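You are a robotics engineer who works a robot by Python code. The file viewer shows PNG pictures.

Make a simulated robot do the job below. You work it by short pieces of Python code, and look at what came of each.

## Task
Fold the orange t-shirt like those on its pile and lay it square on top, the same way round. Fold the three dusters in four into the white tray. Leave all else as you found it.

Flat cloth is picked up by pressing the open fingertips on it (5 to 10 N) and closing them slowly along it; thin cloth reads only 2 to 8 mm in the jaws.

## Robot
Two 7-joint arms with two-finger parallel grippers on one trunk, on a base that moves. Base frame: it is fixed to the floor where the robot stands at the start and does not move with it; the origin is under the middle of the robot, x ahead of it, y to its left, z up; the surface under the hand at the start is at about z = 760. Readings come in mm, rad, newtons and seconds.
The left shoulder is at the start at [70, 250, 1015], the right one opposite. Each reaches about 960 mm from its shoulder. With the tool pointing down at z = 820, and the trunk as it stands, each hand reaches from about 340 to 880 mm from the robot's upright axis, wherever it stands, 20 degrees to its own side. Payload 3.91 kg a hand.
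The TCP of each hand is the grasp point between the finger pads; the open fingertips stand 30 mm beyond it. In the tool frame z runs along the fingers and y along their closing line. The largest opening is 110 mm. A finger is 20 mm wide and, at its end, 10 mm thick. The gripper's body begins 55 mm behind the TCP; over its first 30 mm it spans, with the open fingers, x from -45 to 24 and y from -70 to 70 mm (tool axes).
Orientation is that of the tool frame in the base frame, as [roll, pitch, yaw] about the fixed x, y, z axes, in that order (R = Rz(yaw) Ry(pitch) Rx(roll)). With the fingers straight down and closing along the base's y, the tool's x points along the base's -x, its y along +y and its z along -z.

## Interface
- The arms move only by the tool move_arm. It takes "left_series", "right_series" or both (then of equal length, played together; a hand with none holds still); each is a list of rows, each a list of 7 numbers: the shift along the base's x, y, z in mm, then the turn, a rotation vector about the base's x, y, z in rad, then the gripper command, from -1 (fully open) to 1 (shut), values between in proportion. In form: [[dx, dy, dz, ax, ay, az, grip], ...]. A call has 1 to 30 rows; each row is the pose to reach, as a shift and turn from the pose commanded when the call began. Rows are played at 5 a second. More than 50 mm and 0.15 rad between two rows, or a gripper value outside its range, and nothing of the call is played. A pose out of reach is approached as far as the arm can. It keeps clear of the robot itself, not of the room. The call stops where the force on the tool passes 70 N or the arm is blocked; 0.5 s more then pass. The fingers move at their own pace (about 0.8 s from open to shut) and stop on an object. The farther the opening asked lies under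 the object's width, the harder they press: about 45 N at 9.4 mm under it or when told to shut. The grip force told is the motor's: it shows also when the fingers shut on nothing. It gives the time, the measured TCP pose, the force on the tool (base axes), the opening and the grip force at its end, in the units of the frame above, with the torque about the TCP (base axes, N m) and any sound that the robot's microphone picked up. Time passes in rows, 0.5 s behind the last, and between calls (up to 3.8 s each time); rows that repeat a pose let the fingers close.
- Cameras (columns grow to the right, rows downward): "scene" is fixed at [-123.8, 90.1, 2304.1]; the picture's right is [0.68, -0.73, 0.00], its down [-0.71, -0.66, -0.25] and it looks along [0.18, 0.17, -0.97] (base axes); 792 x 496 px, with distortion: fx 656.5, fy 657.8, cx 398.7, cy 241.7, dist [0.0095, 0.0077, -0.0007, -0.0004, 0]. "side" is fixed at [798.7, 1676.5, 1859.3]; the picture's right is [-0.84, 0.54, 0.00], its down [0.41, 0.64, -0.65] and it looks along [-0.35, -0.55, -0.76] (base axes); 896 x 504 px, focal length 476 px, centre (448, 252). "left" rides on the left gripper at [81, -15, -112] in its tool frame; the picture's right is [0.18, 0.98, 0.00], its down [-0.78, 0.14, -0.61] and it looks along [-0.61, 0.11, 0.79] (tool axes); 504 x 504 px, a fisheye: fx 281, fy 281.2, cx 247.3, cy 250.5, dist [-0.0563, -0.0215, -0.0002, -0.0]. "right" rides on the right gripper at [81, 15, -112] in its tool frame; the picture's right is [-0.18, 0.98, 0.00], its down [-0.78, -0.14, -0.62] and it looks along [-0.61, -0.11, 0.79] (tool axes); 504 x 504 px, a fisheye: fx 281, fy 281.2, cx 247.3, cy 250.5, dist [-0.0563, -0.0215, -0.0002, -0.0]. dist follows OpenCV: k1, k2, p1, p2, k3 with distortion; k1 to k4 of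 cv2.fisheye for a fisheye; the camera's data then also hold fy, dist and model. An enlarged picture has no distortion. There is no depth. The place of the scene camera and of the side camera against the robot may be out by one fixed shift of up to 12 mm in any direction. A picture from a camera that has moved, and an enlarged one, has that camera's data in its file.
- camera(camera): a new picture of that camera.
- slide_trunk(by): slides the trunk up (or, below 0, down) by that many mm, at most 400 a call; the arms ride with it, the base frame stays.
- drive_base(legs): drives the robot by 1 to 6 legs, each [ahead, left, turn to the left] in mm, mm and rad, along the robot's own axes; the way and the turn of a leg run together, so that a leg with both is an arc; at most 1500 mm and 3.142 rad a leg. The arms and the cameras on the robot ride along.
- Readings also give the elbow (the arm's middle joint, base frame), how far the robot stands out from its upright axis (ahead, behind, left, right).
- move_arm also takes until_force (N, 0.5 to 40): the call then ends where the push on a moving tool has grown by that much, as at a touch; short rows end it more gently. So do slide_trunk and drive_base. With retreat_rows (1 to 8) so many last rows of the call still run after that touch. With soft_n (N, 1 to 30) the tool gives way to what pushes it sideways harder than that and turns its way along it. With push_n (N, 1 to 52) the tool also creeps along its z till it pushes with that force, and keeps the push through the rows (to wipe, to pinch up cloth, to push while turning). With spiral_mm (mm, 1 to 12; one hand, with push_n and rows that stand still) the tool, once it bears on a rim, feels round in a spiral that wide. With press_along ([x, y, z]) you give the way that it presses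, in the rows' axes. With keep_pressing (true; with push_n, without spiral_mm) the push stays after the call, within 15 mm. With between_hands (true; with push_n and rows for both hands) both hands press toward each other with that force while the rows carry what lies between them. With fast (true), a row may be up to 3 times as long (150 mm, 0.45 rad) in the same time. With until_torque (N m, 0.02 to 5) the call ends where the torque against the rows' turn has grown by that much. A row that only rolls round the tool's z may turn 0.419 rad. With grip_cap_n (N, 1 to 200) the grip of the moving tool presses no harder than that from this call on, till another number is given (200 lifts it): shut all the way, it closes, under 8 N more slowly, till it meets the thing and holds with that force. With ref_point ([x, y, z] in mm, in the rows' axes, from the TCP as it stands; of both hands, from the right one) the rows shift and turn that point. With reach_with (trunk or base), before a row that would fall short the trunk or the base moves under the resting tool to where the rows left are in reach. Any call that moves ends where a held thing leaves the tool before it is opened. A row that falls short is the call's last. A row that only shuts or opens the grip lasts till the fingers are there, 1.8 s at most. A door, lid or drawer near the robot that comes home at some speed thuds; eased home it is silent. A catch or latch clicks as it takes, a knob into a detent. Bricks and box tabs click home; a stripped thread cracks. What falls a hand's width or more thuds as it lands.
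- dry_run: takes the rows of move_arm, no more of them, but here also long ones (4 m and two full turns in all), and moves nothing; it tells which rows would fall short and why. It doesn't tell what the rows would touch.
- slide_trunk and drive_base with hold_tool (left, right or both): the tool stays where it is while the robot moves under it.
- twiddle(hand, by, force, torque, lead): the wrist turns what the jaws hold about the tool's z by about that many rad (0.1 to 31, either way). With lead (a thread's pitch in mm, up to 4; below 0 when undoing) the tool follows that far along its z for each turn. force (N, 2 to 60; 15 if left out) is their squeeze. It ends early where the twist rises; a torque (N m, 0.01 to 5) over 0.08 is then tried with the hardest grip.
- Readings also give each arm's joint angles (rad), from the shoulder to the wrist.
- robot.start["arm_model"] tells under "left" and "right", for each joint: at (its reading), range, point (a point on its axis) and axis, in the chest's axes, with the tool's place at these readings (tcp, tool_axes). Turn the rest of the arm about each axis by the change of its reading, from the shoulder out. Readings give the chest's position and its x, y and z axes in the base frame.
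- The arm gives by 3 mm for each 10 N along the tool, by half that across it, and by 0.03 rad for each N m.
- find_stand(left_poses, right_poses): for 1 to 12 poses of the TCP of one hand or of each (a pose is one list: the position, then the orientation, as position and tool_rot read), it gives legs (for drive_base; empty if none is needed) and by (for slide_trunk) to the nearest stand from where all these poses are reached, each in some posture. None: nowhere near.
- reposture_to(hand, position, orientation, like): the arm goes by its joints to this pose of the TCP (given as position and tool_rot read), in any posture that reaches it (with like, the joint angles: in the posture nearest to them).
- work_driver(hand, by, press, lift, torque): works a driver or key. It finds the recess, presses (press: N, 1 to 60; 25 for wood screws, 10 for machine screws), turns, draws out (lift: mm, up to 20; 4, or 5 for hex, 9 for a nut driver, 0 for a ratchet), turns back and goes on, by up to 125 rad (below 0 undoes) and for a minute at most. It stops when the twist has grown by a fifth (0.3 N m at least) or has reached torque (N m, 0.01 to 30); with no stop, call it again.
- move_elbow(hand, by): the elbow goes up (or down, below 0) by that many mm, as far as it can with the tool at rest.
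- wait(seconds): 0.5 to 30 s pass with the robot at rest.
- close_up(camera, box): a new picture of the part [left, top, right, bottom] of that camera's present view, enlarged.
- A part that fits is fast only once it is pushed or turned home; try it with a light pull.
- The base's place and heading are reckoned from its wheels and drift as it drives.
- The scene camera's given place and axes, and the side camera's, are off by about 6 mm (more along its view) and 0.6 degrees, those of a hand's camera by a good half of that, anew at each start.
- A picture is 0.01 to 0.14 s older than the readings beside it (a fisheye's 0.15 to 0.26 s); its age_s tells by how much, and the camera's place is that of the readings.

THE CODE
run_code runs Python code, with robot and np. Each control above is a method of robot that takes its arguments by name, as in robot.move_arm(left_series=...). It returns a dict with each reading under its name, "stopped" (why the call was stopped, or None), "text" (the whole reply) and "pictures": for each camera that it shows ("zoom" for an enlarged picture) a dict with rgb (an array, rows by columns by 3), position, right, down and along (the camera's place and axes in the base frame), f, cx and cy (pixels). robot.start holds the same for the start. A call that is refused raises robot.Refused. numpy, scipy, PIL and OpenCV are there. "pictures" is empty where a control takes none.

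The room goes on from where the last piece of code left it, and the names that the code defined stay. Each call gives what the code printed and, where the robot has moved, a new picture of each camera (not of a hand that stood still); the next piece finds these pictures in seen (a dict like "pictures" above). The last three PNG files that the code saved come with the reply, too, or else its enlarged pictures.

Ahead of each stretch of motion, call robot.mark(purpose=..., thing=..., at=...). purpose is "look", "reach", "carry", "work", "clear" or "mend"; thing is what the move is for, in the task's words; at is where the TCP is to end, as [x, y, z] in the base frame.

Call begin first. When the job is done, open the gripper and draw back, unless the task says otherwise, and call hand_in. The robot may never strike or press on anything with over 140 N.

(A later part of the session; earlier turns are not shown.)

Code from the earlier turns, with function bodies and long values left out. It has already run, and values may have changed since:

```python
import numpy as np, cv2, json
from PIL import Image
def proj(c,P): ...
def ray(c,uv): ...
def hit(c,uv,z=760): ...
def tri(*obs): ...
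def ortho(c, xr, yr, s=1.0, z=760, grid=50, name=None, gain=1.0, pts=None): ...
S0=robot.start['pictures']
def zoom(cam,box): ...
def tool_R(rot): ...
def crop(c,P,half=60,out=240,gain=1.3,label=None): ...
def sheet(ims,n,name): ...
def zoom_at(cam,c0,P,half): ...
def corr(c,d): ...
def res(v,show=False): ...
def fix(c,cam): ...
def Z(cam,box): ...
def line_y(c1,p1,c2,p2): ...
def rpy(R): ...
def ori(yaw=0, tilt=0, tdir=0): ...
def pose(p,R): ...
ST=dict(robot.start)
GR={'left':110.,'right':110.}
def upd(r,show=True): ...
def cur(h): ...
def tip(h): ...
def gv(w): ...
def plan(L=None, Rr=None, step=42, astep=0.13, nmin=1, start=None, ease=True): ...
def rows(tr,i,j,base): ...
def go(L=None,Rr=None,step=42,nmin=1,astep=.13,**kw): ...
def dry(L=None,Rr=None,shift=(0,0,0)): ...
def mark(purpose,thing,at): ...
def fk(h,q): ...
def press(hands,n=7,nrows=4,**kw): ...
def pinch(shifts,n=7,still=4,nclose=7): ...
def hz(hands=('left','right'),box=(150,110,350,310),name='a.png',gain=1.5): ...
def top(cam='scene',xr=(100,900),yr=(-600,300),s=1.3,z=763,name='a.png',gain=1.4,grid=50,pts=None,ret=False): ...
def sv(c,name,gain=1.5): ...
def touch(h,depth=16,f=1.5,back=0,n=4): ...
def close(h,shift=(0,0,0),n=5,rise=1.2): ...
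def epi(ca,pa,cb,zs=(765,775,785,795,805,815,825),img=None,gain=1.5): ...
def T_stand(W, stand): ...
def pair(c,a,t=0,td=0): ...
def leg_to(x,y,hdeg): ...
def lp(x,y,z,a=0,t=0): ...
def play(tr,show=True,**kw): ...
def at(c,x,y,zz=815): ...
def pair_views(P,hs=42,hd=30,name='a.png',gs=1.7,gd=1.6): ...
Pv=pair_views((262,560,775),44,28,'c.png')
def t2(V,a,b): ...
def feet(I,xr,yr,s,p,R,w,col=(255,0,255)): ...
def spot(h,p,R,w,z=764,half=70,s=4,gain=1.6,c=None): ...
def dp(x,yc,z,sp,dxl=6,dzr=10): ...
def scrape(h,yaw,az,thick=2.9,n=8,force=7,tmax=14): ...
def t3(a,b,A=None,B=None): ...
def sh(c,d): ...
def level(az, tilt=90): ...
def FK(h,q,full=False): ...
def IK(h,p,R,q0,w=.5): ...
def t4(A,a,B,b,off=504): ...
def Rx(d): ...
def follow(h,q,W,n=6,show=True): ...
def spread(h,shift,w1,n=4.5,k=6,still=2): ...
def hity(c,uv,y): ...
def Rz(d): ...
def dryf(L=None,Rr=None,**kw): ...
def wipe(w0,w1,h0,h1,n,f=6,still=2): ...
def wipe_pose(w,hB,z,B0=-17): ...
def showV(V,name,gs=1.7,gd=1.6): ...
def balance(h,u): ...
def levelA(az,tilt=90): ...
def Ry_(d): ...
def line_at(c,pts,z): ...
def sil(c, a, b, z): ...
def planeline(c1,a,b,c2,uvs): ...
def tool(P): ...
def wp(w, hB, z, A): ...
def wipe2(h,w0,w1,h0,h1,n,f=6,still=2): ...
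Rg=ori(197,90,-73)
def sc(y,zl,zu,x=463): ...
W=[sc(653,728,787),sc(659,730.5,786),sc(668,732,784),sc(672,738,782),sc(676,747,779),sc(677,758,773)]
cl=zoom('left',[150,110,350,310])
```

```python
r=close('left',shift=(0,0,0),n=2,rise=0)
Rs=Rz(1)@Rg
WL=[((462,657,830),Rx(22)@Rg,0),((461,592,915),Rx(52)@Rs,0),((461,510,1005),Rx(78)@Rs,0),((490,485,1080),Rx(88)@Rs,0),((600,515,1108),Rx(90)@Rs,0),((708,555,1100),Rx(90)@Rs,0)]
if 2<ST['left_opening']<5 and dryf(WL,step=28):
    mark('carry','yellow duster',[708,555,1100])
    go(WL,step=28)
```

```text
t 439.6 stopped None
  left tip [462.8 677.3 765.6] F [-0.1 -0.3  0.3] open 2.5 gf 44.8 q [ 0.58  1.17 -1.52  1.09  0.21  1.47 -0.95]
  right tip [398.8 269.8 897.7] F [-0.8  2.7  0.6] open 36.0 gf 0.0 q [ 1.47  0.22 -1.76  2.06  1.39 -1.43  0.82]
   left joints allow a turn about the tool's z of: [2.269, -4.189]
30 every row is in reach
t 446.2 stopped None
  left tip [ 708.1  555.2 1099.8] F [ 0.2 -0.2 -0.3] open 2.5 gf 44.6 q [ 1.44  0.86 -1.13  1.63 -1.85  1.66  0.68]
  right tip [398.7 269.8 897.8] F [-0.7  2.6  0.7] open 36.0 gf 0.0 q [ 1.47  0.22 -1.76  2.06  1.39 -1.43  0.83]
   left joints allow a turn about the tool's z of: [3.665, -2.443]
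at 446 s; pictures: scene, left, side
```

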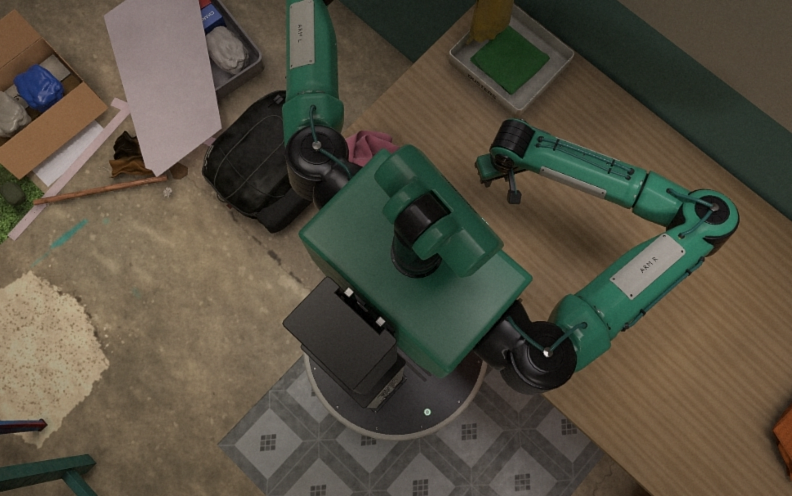

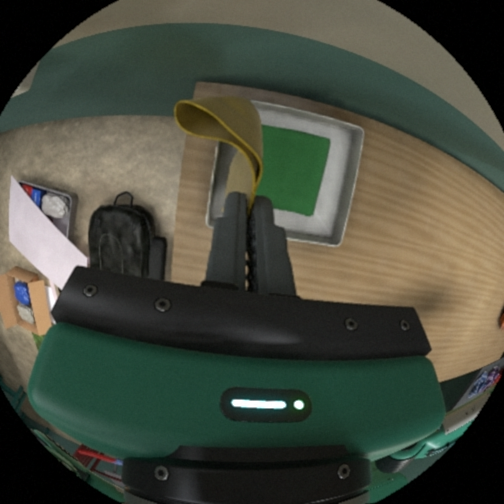

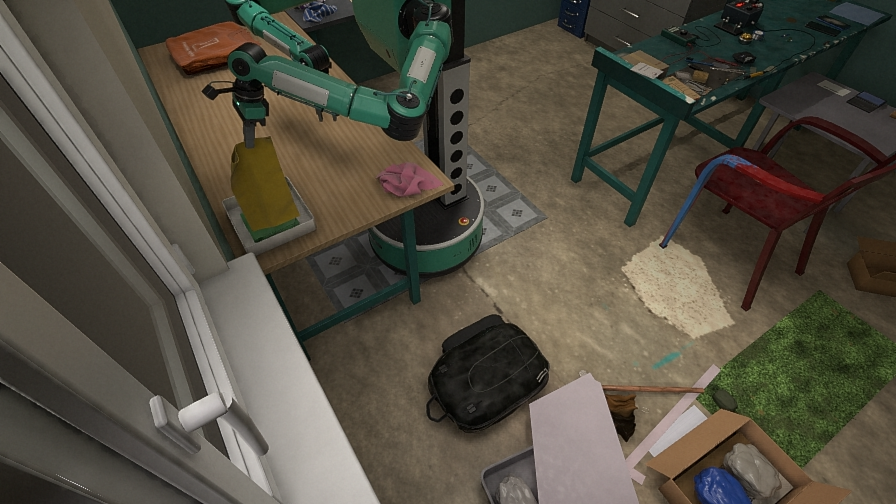

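```python
V=pair_views(np.array([715,540,900]),hs=52,hd=64,name='b.png',gs=2.4,gd=2.2)
cl=zoom('left',[130,50,380,300]);sv(cl,'a.png',2)
```

```text
at 448 s; pictures: b.png, a.png
```

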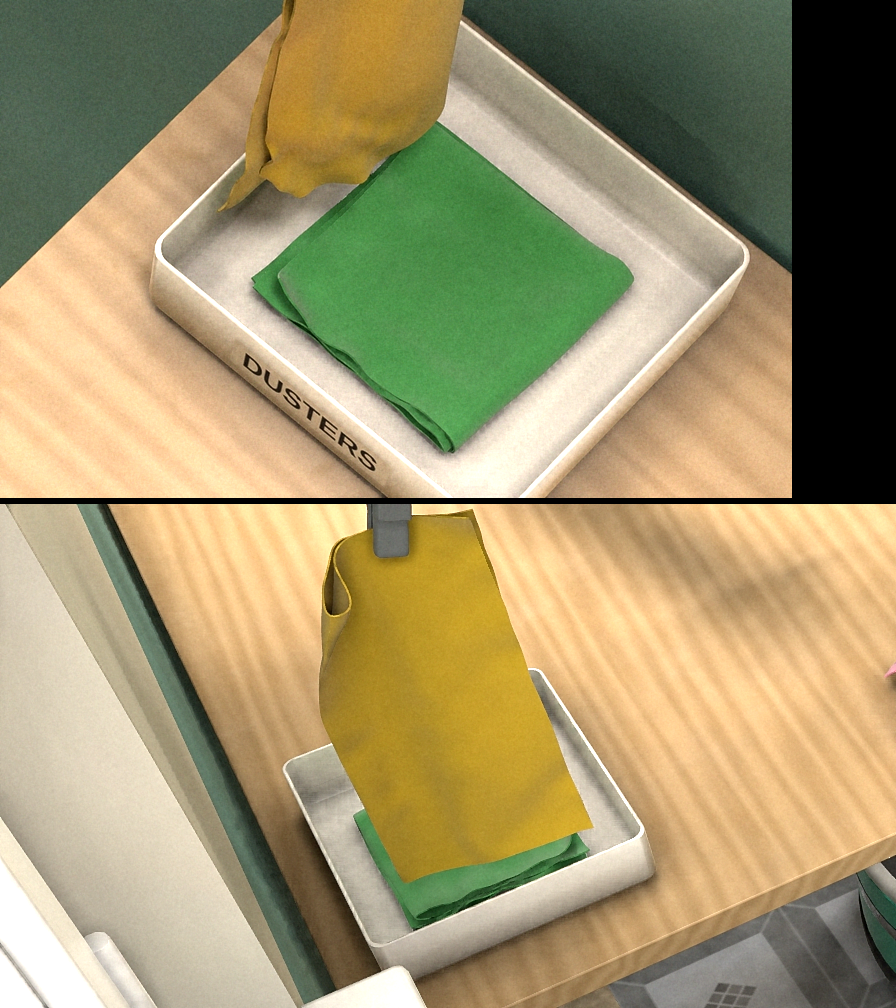

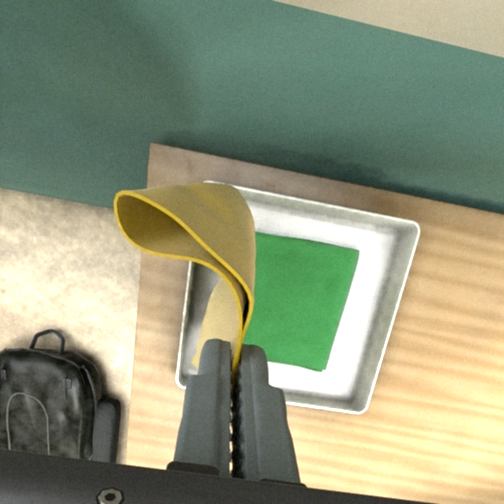

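```python
cl2=sh(cl,-np.array([6,-3,-3.]))
print('door tip',t4(cl2,(118,205),V[1],(333,614)),'hinge low',hit(V[1],(320,715-504),985).round(),'grip',tip('left')-[6,-3,-3])
print('tail free',t2(V,(219,210),(592,828)),'tail fold',t2(V,(440,115),(403,882)))
print('green',[hit(V[0],p,773).round() for p in[(252,280),(437,122),(633,278),(452,452)]])
c=Z('scene',[462,5,522,55]);sv(c,'a.png',2.6)
```

```text
door tip (array([ 755.2,  610.4, 1101. ]), 2.1) hinge low [784. 550. 985.] grip [ 702.1074442   558.16459027 1102.81413375]
tail free (array([641.7, 587.4, 825.5]), 0.4) tail fold (array([779. , 544.8, 806.2]), 3.2)
green [array([649., 564., 773.]), array([791., 554., 773.]), array([792., 414., 773.]), array([646., 418., 773.])]
at 448 s; pictures: a.png
```

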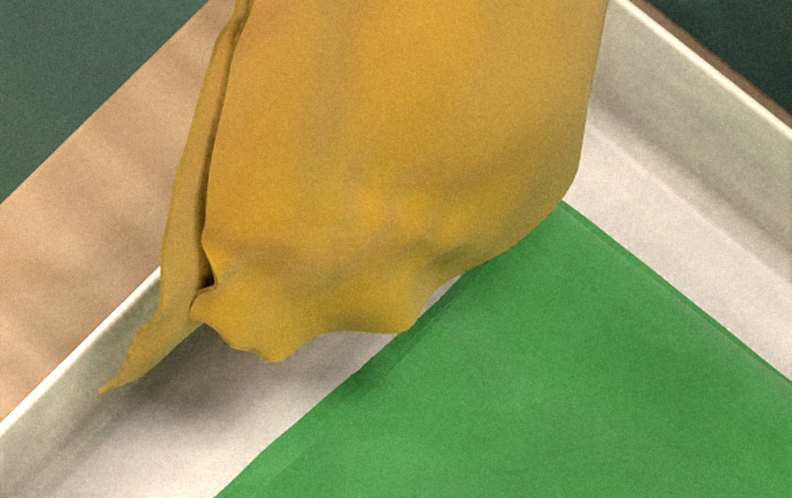

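```python
yb=424;xt=714
PP=[(-6,1072,90),(4,1053,87),(50,1022,80),(125,957,75),(166,905,84)]
W0=[((712,480,1100),Rx(90)@Rs,0),((xt,yb-10,1090),Rx(90)@Rs,0)]
WL=[((xt,yb+d,z),Rx(a)@Rs,0) for d,z,a in PP]
if dryf(W0+WL+[((xt,490,840),Rx(110)@Rs,0),((xt,438,795),Rx(118)@Rs,0)],step=22):
    mark('work','yellow duster',[xt,yb+166,905])
    go(W0,step=20)
    go(WL,step=19)
    V=pair_views(np.array([715,500,820]),hs=48,hd=50,name='b.png',gs=2.2,gd=1.9)
    cl=zoom('left',[170,50,450,330]);ortho(cl,(600,840),(350,620),3,774,25,'a.png',1.8)
```

```text
32 every row is in reach
t 450.5 stopped None
  left tip [ 714.2  413.6 1090.5] F [-0.1  0.1  0.2] open 2.5 gf 44.7 q [ 1.48  0.6  -1.2   1.6  -1.9   1.7   0.92]
  right tip [398.9 269.5 897.7] F [-0.4  2.3  0.5] open 36.0 gf 0.1 q [ 1.47  0.22 -1.76  2.06  1.39 -1.43  0.83]
   left joints allow a turn about the tool's z of: [3.84, -2.269]
t 454.4 stopped None
  left tip [713.  589.7 903.8] F [ 0.   0.1 -0.1] open 2.5 gf 45.3 q [ 1.12  0.94 -1.17  1.56 -1.92  1.27  0.59]
  right tip [398.9 269.7 897.7] F [-0.8  2.5  0.5] open 36.0 gf 0.0 q [ 1.47  0.22 -1.76  2.06  1.39 -1.43  0.82]
   left joints allow a turn about the tool's z of: [3.665, -2.443]
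at 454 s; pictures: scene, left, side, b.png, a.png
```

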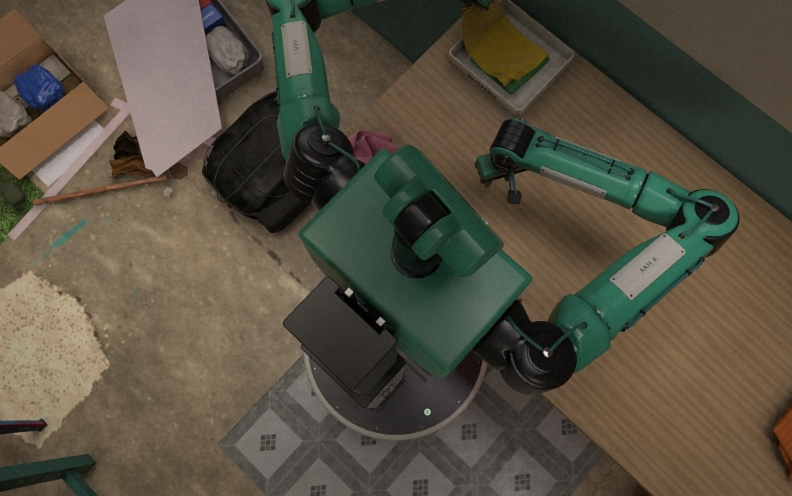

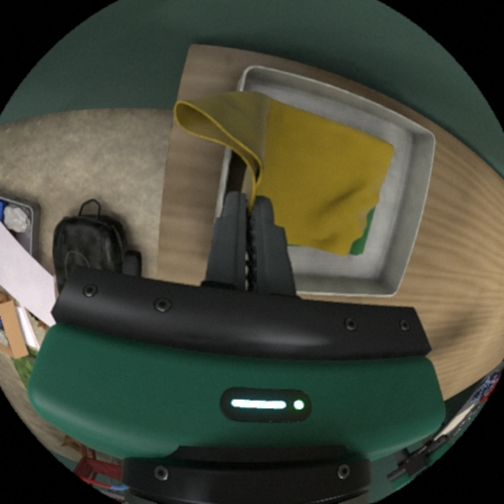

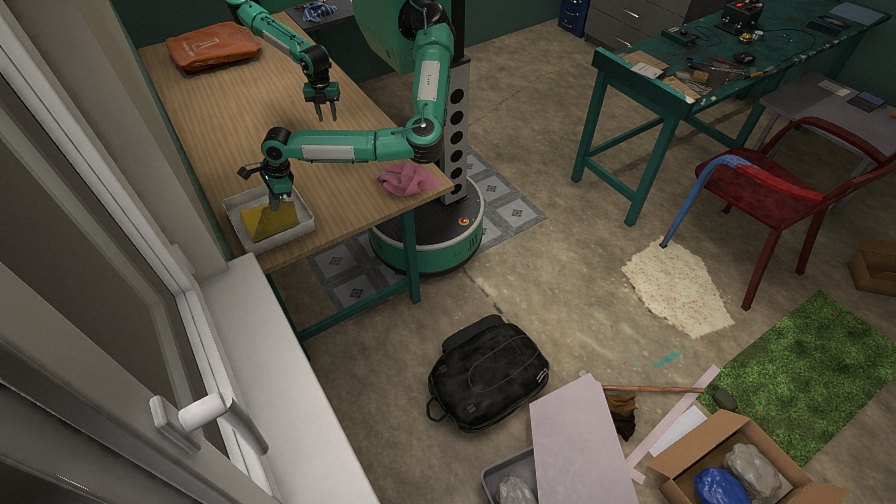

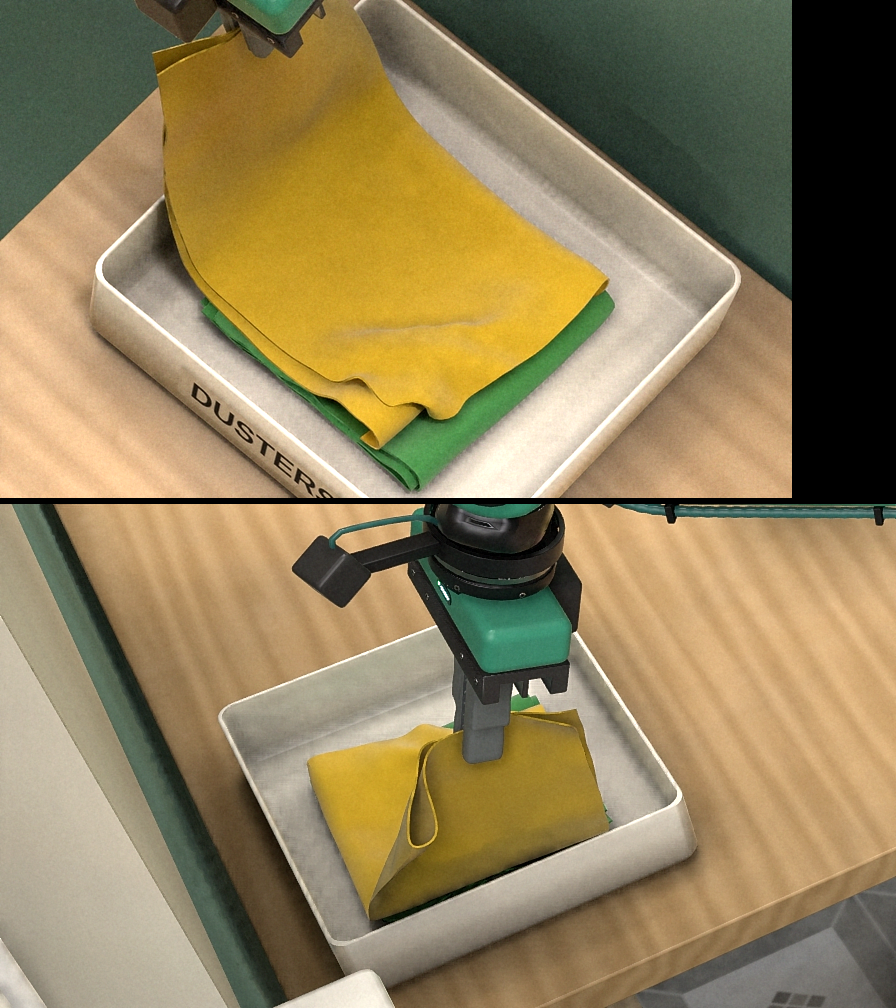

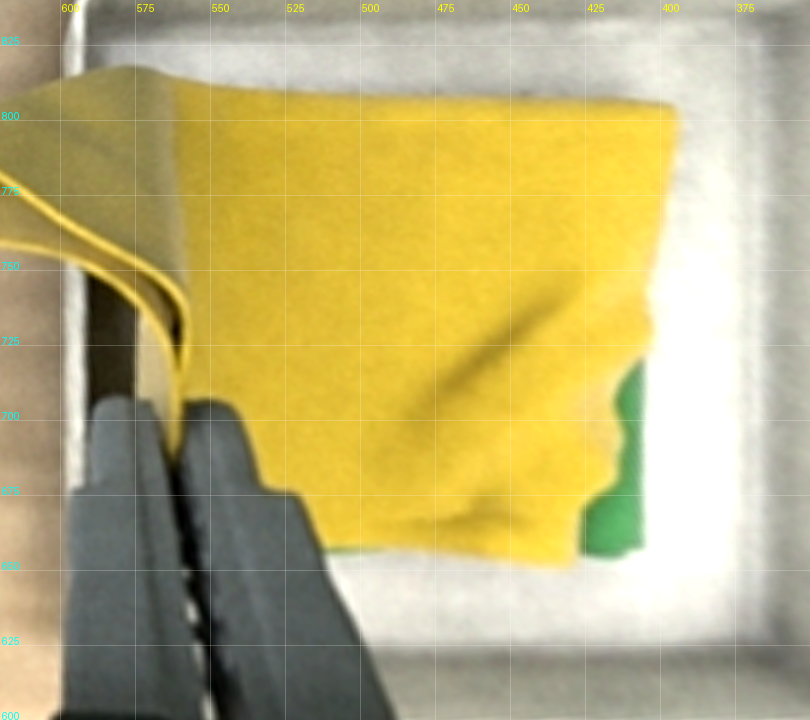

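```python
V3=pair_views(np.array([680,430,780]),hs=17,hd=14,name='b.png',gs=2.2,gd=1.9)
cl=zoom('left',[300,160,420,280]);sv(cl,'a.png',2)
```

```text
at 454 s; pictures: b.png, a.png
```

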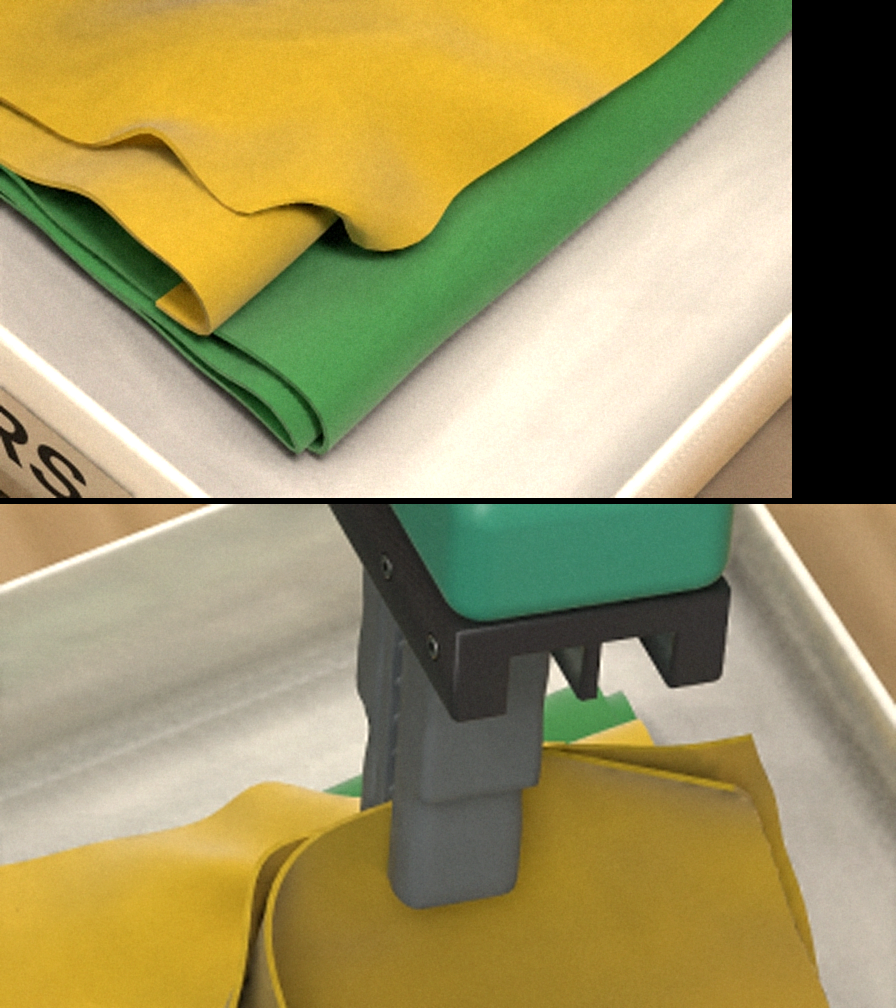

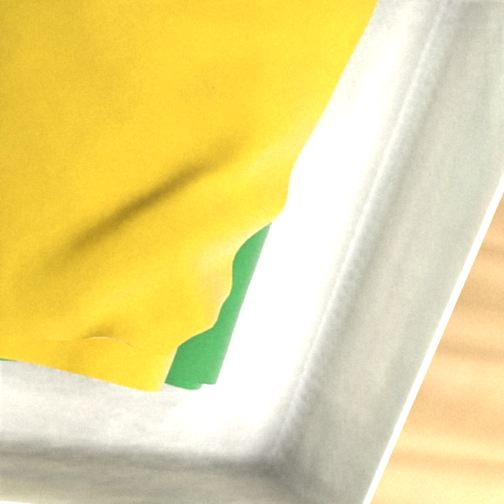

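```python
WL=[((714,565,888),Rx(91)@Rs,0),((714,527,874),Rx(101)@Rs,0),((714,480,844),Rx(112)@Rs,0),((714,449,816),Rx(118)@Rs,0),((714,434,797),Rx(120)@Rs,0)]
if dryf(WL,step=20):
    mark('work','yellow duster',[714,434,797])
    go(WL,step=19)
    V=pair_views(np.array([715,480,795]),hs=44,hd=40,name='b.png',gs=2.2,gd=1.9)
    cl=zoom('left',[100,50,380,330]);sv(cl,'a.png',1.8)
```

```text
12 every row is in reach
t 457.3 stopped None
  left tip [714.  433.4 797.5] F [ 0.3  0.  -0.2] open 2.5 gf 44.6 q [ 1.14  0.41 -1.53  1.38 -2.48  1.64  0.95]
  right tip [398.8 269.2 897.8] F [-0.5  2.5  0.6] open 36.0 gf 0.0 q [ 1.47  0.22 -1.76  2.06  1.39 -1.43  0.83]
   left joints allow a turn about the tool's z of: [4.189, -2.269]
at 457 s; pictures: scene, left, side, b.png, a.png
```

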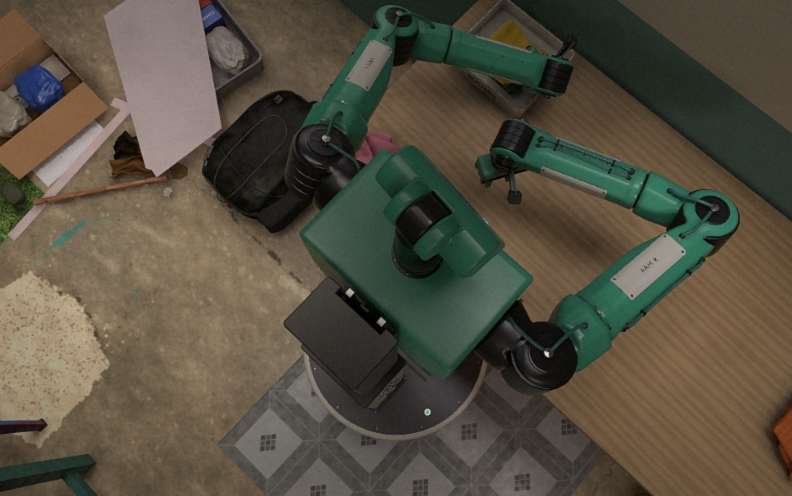

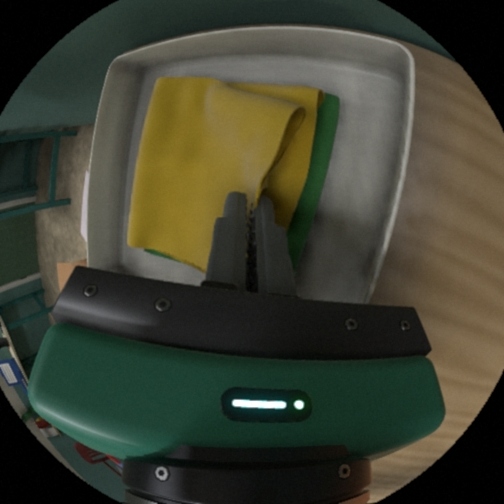

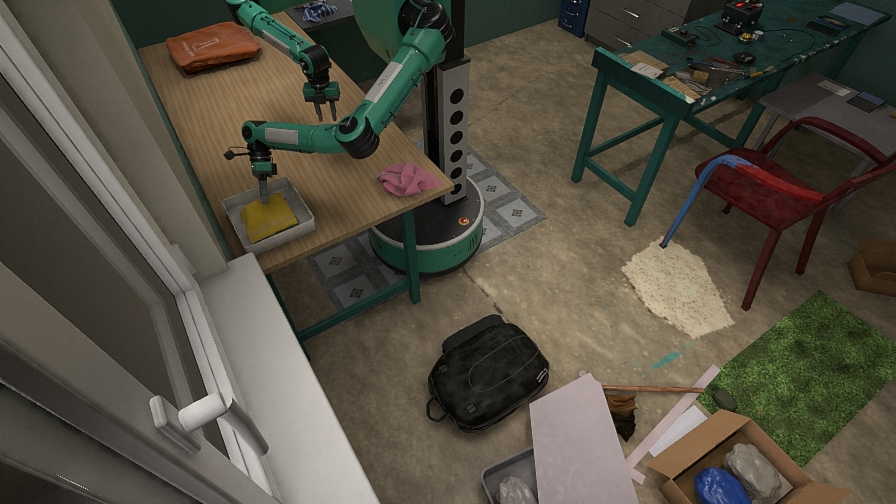

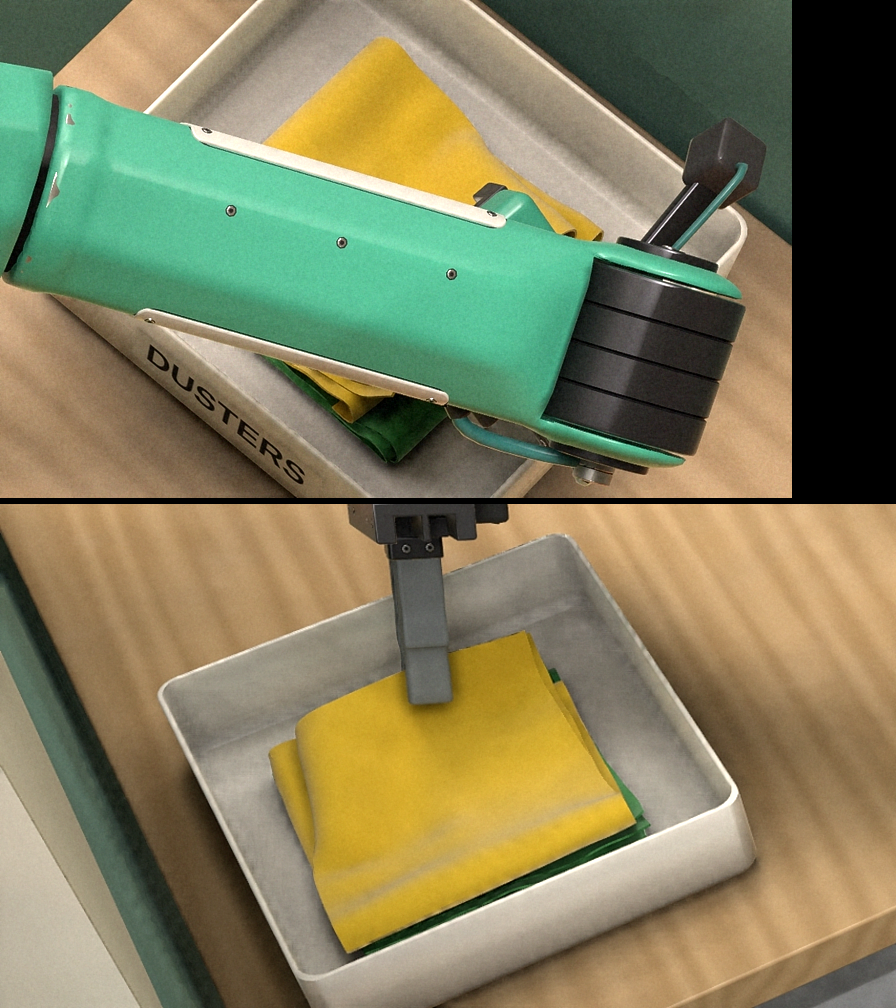

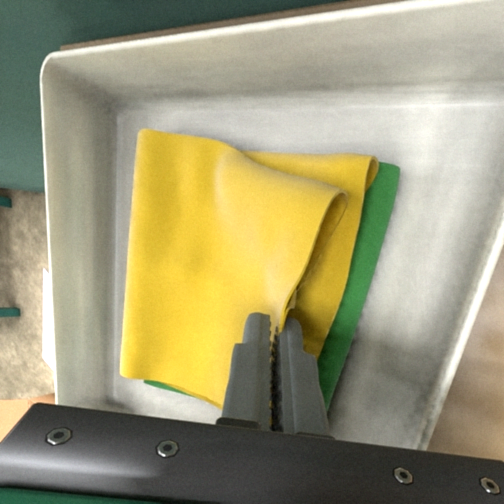

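```python
import inspect
print(tip('left'),tip('right'))
```

```text
[713.96743008 433.43246951 797.52825387] [398.82907667 269.19950589 897.80065194]
at 457 s; pictures: none, as the robot has not moved
```

```python
V=pair_views((725,480,785),hs=62,hd=44,name='a.png')
c=robot.camera(camera='left')['pictures']['left'];sv(c,'b.png',1.3)
```

```text
at 457 s; pictures: a.png, b.png
```

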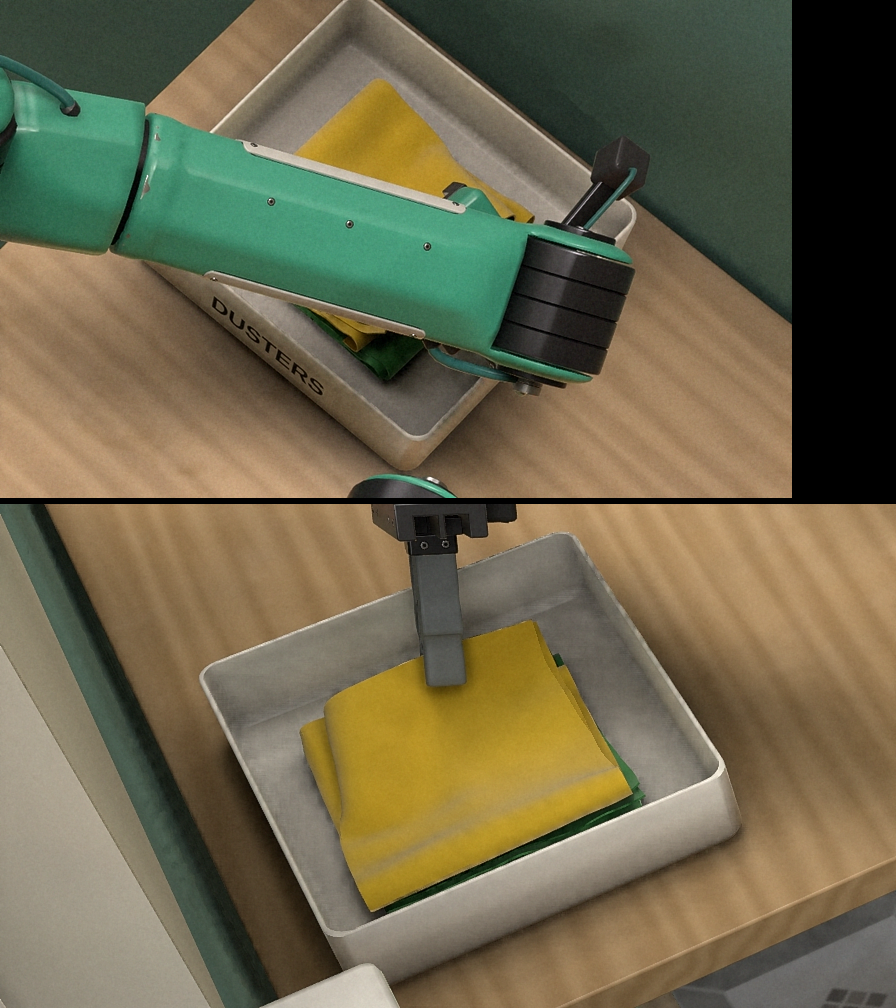

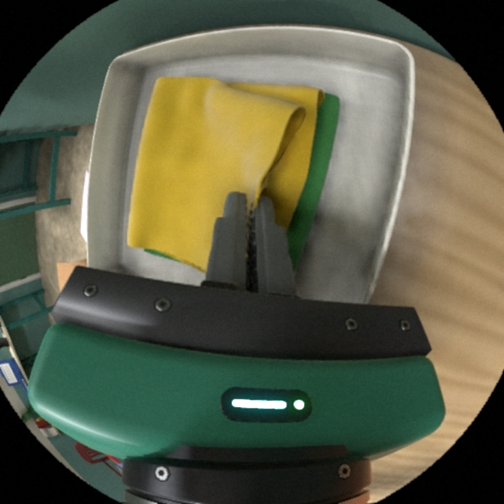

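```python
cl=zoom('left',[170,50,360,240]);sv(cl,'a.png',1.3)
V=pair_views((790,430,790),hs=24,hd=18,name='b.png')
```

```text
at 457 s; pictures: a.png, b.png
```

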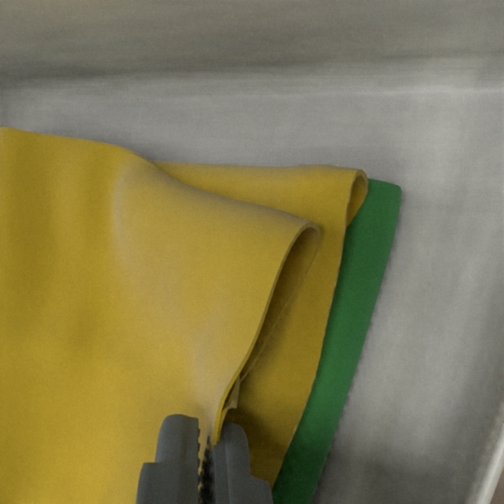

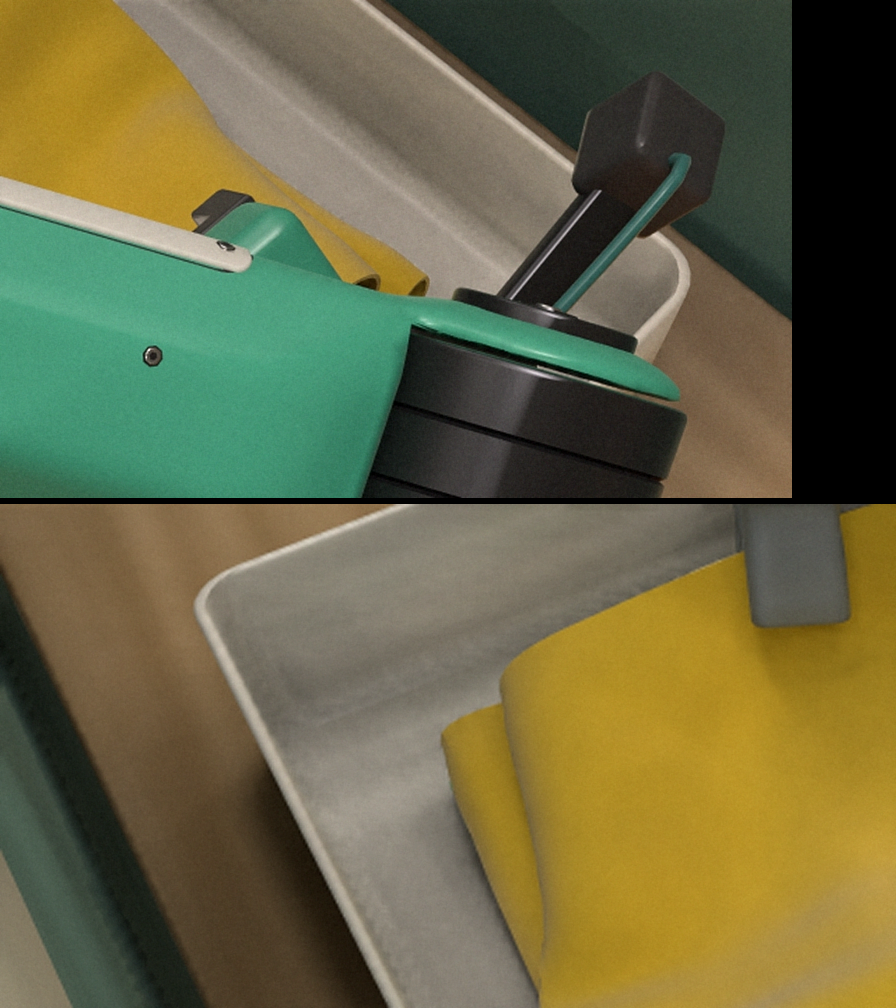

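```python
showV(Pv,'a.png')
V=pair_views((260,560,775),hs=75,hd=55,name='b.png')
c=robot.camera(camera='scene')['pictures']['scene'];sv(c,'c.png',1.4)
```

```text
at 457 s; pictures: a.png, b.png, c.png
```

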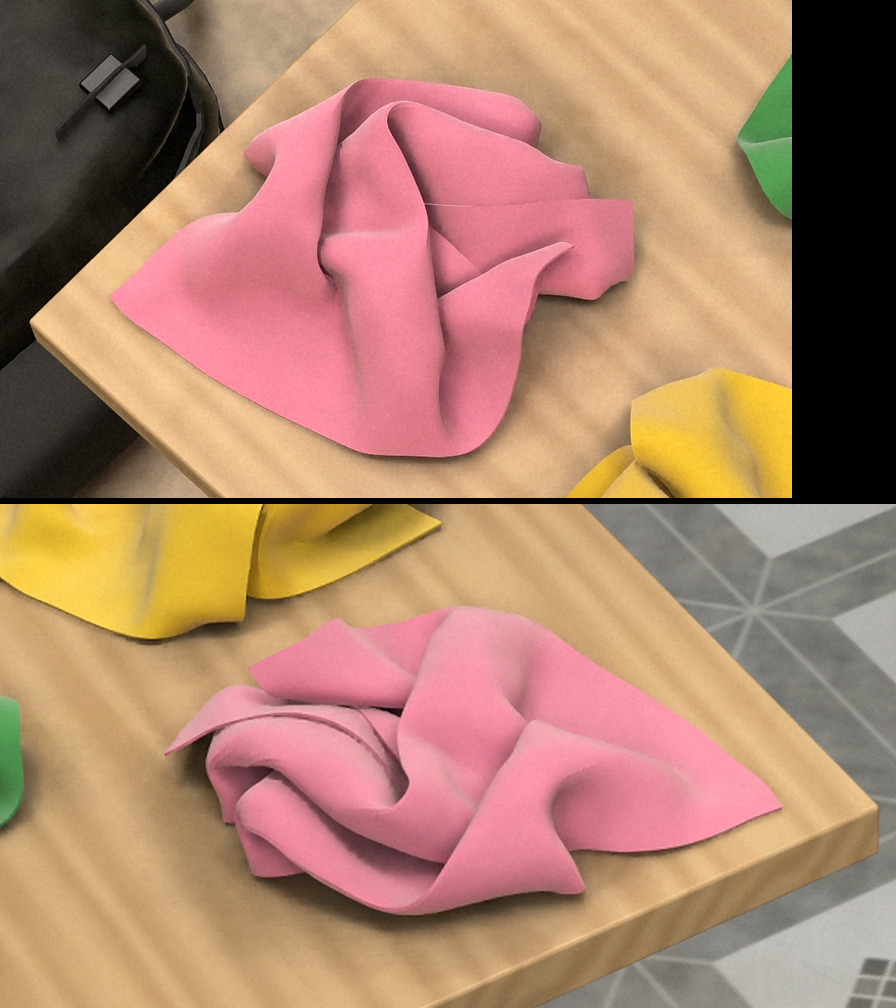

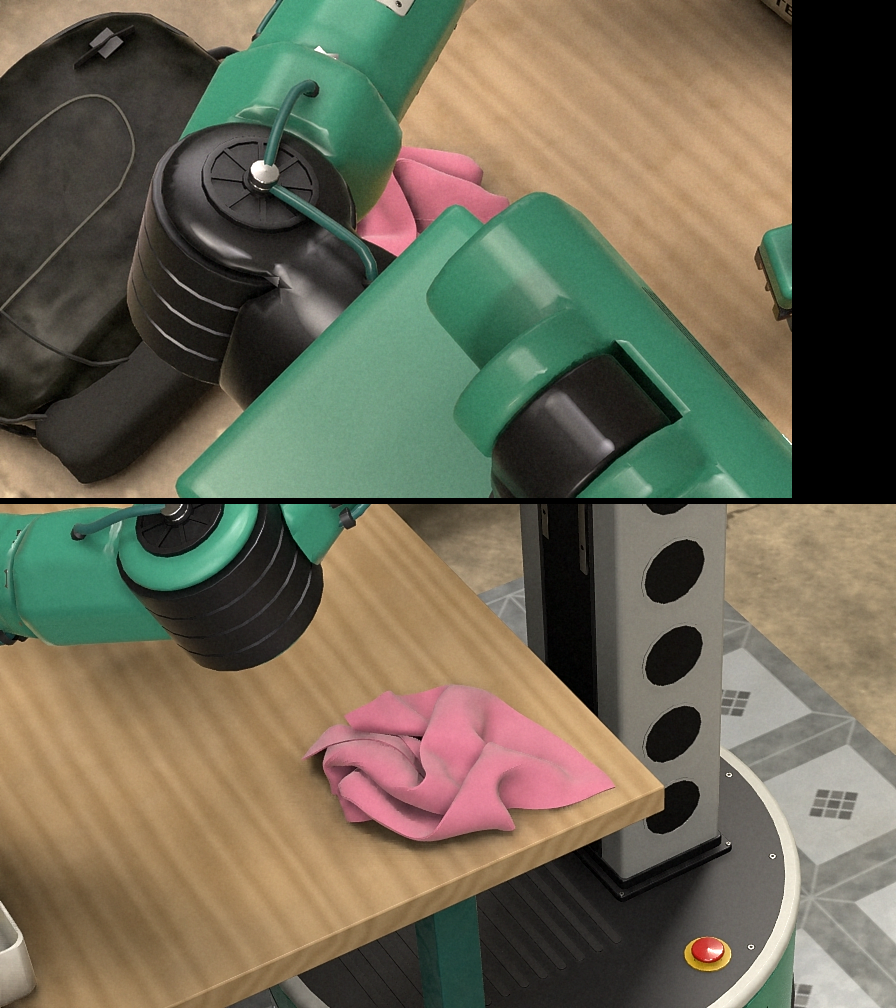

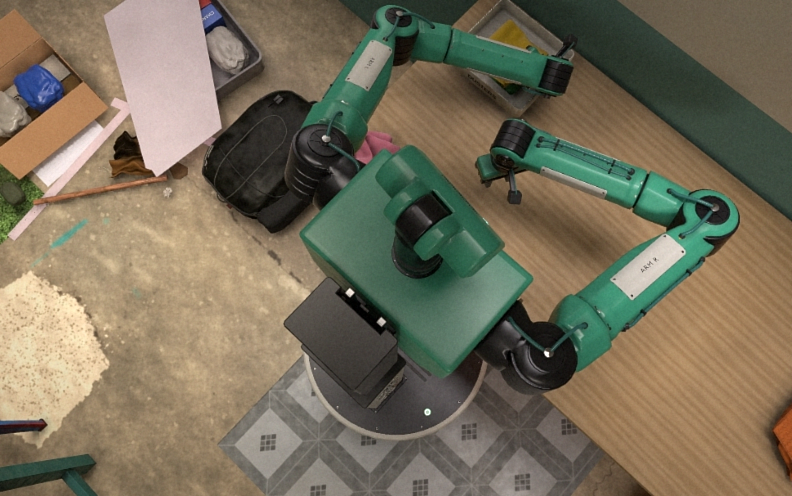

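```python
R=cur('left')[1];zf=R[:,2];print(zf.round(2),ST['left_elbow'] if 'left_elbow' in ST else [k for k in ST])
p0=np.array([717,427,794.5])
W1=[(p0,None,0)]
W2=[(p0+[0,0,0],None,14)]
W3=[(p0-zf*14+[0,-5,-2],None,14),(p0-zf*32+[0,-10,-2],None,16),(p0-zf*90+[0,5,10],None,24)]
print([w[0].round() for w in W3])
if dryf(W1+W3):
    mark('work','yellow duster',p0)
    go(W1,nmin=2)
    mark('clear','yellow duster',W3[-1][0])
    g=gv(14);upd(robot.move_arm(left_series=[[0,0,0,0,0,0,g]]),False);GR['left']=14
    go(W3,step=16)
    V=pair_views((725,480,785),hs=62,hd=44,name='a.png')
```

```text
[ 0.31  0.48 -0.82] [429.9, 621.0, 1062.0]
[array([713., 415., 804.]), array([707., 402., 819.]), array([689., 389., 879.])]
3 every row is in reach
t 458.1 stopped None
  left tip [716.9 427.1 794.4] F [ 0.2  0.3 -0.5] open 2.5 gf 45.2 q [ 1.14  0.39 -1.53  1.36 -2.49  1.63  0.95]
  right tip [398.8 269.2 897.8] F [-0.4  2.7  0.5] open 36.0 gf 0.3 q [ 1.47  0.22 -1.76  2.06  1.39 -1.43  0.83]
   left joints allow a turn about the tool's z of: [4.189, -2.269]
t 460.9 stopped None
  left tip [689.7 389.4 879.3] F [ 0.1  0.3 -0.3] open 23.8 gf 0.1 q [ 1.32  0.38 -1.61  1.53 -2.31  1.77  1.06]
  right tip [398.8 269.1 897.9] F [-0.5  2.5  0.6] open 36.0 gf 0.1 q [ 1.47  0.22 -1.76  2.06  1.39 -1.43  0.83]
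   left joints allow a turn about the tool's z of: [4.189, -2.269]
at 461 s; pictures: scene, left, side, a.png
```

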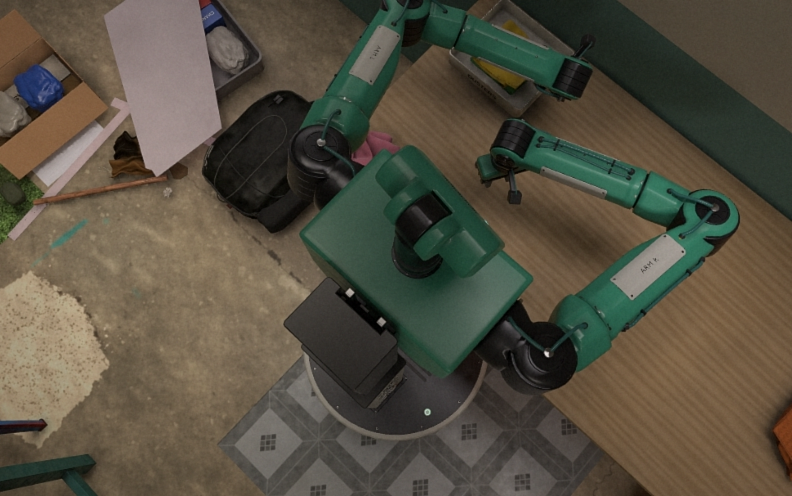

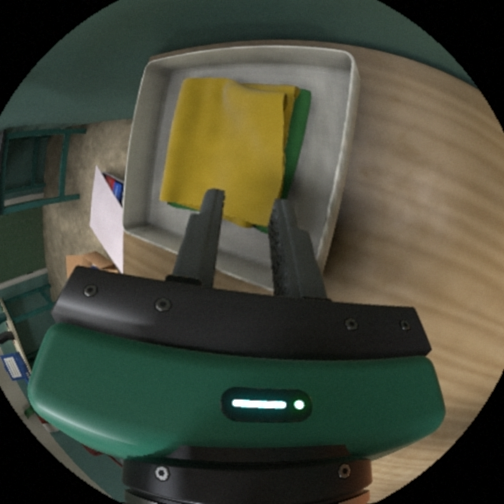

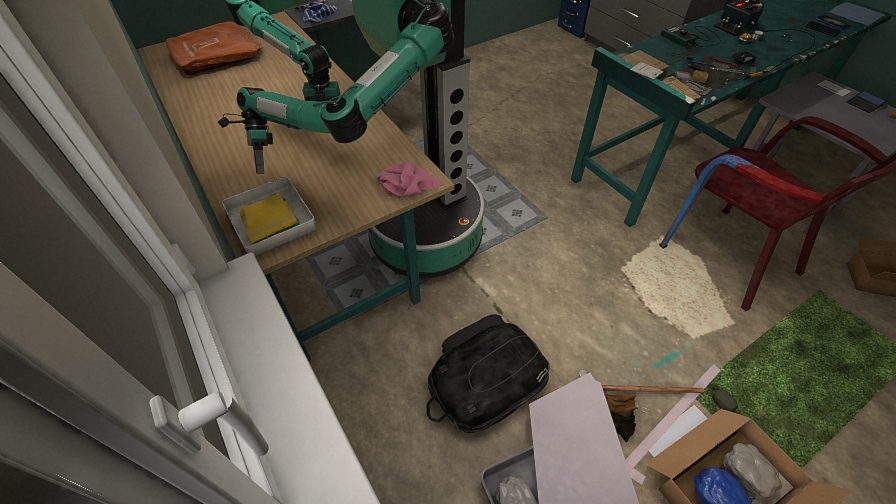

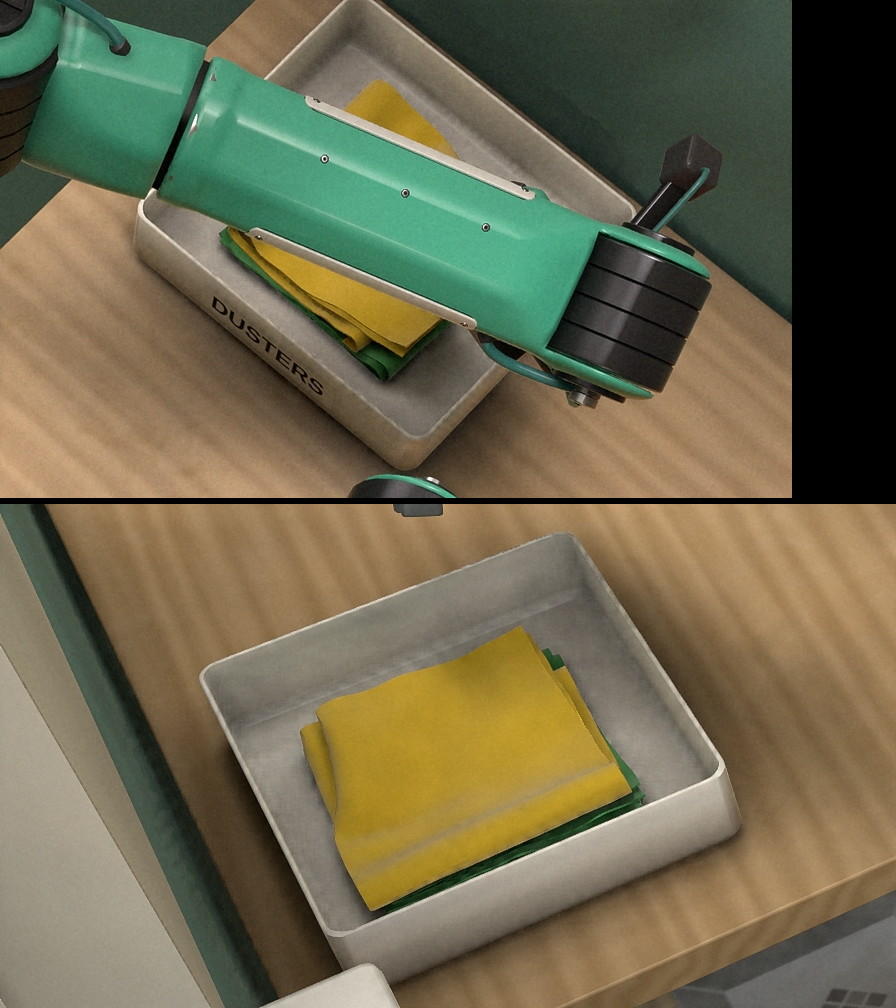

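```python
cl=zoom('left',[140,55,330,245]);sv(cl,'a.png',1.3)
ortho(cl,(600,840),(360,610),3,782,25,'b.png',1.3)
cr=robot.camera(camera='right')['pictures']['right'];sv(cr,'c.png',1.4)
print(proj(cr,np.array([312,500,799.])))
```

```text
[412.03119832 259.0672854 ]
at 461 s; pictures: a.png, b.png, c.png
```

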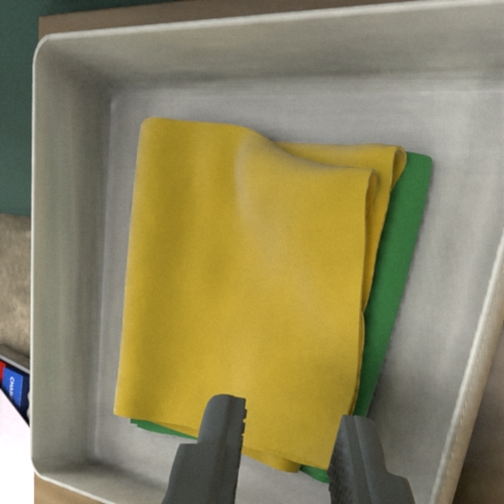

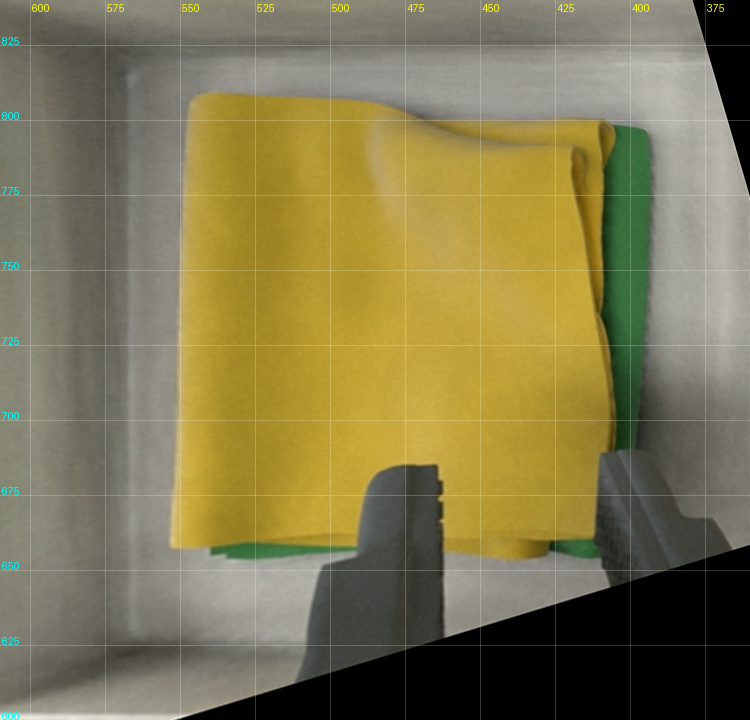

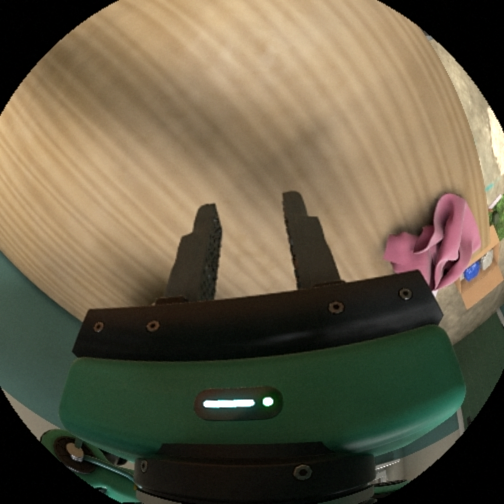

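```python
cr=zoom('right',[372,180,492,300]);sv(cr,'a.png',1.4)
cs=fix(zoom_at('side',fix(S0['side'],'side'),(300,505,790),18),'side');sv(cs,'b.png',1.5)
A=Image.fromarray(np.clip(Pv[0]['rgb']*1.6,0,255).astype(np.uint8)).crop((400,150,680,400)).resize((840,750),Image.BICUBIC);A.save('c.png')
```

```text
at 461 s; pictures: a.png, b.png, c.png
```

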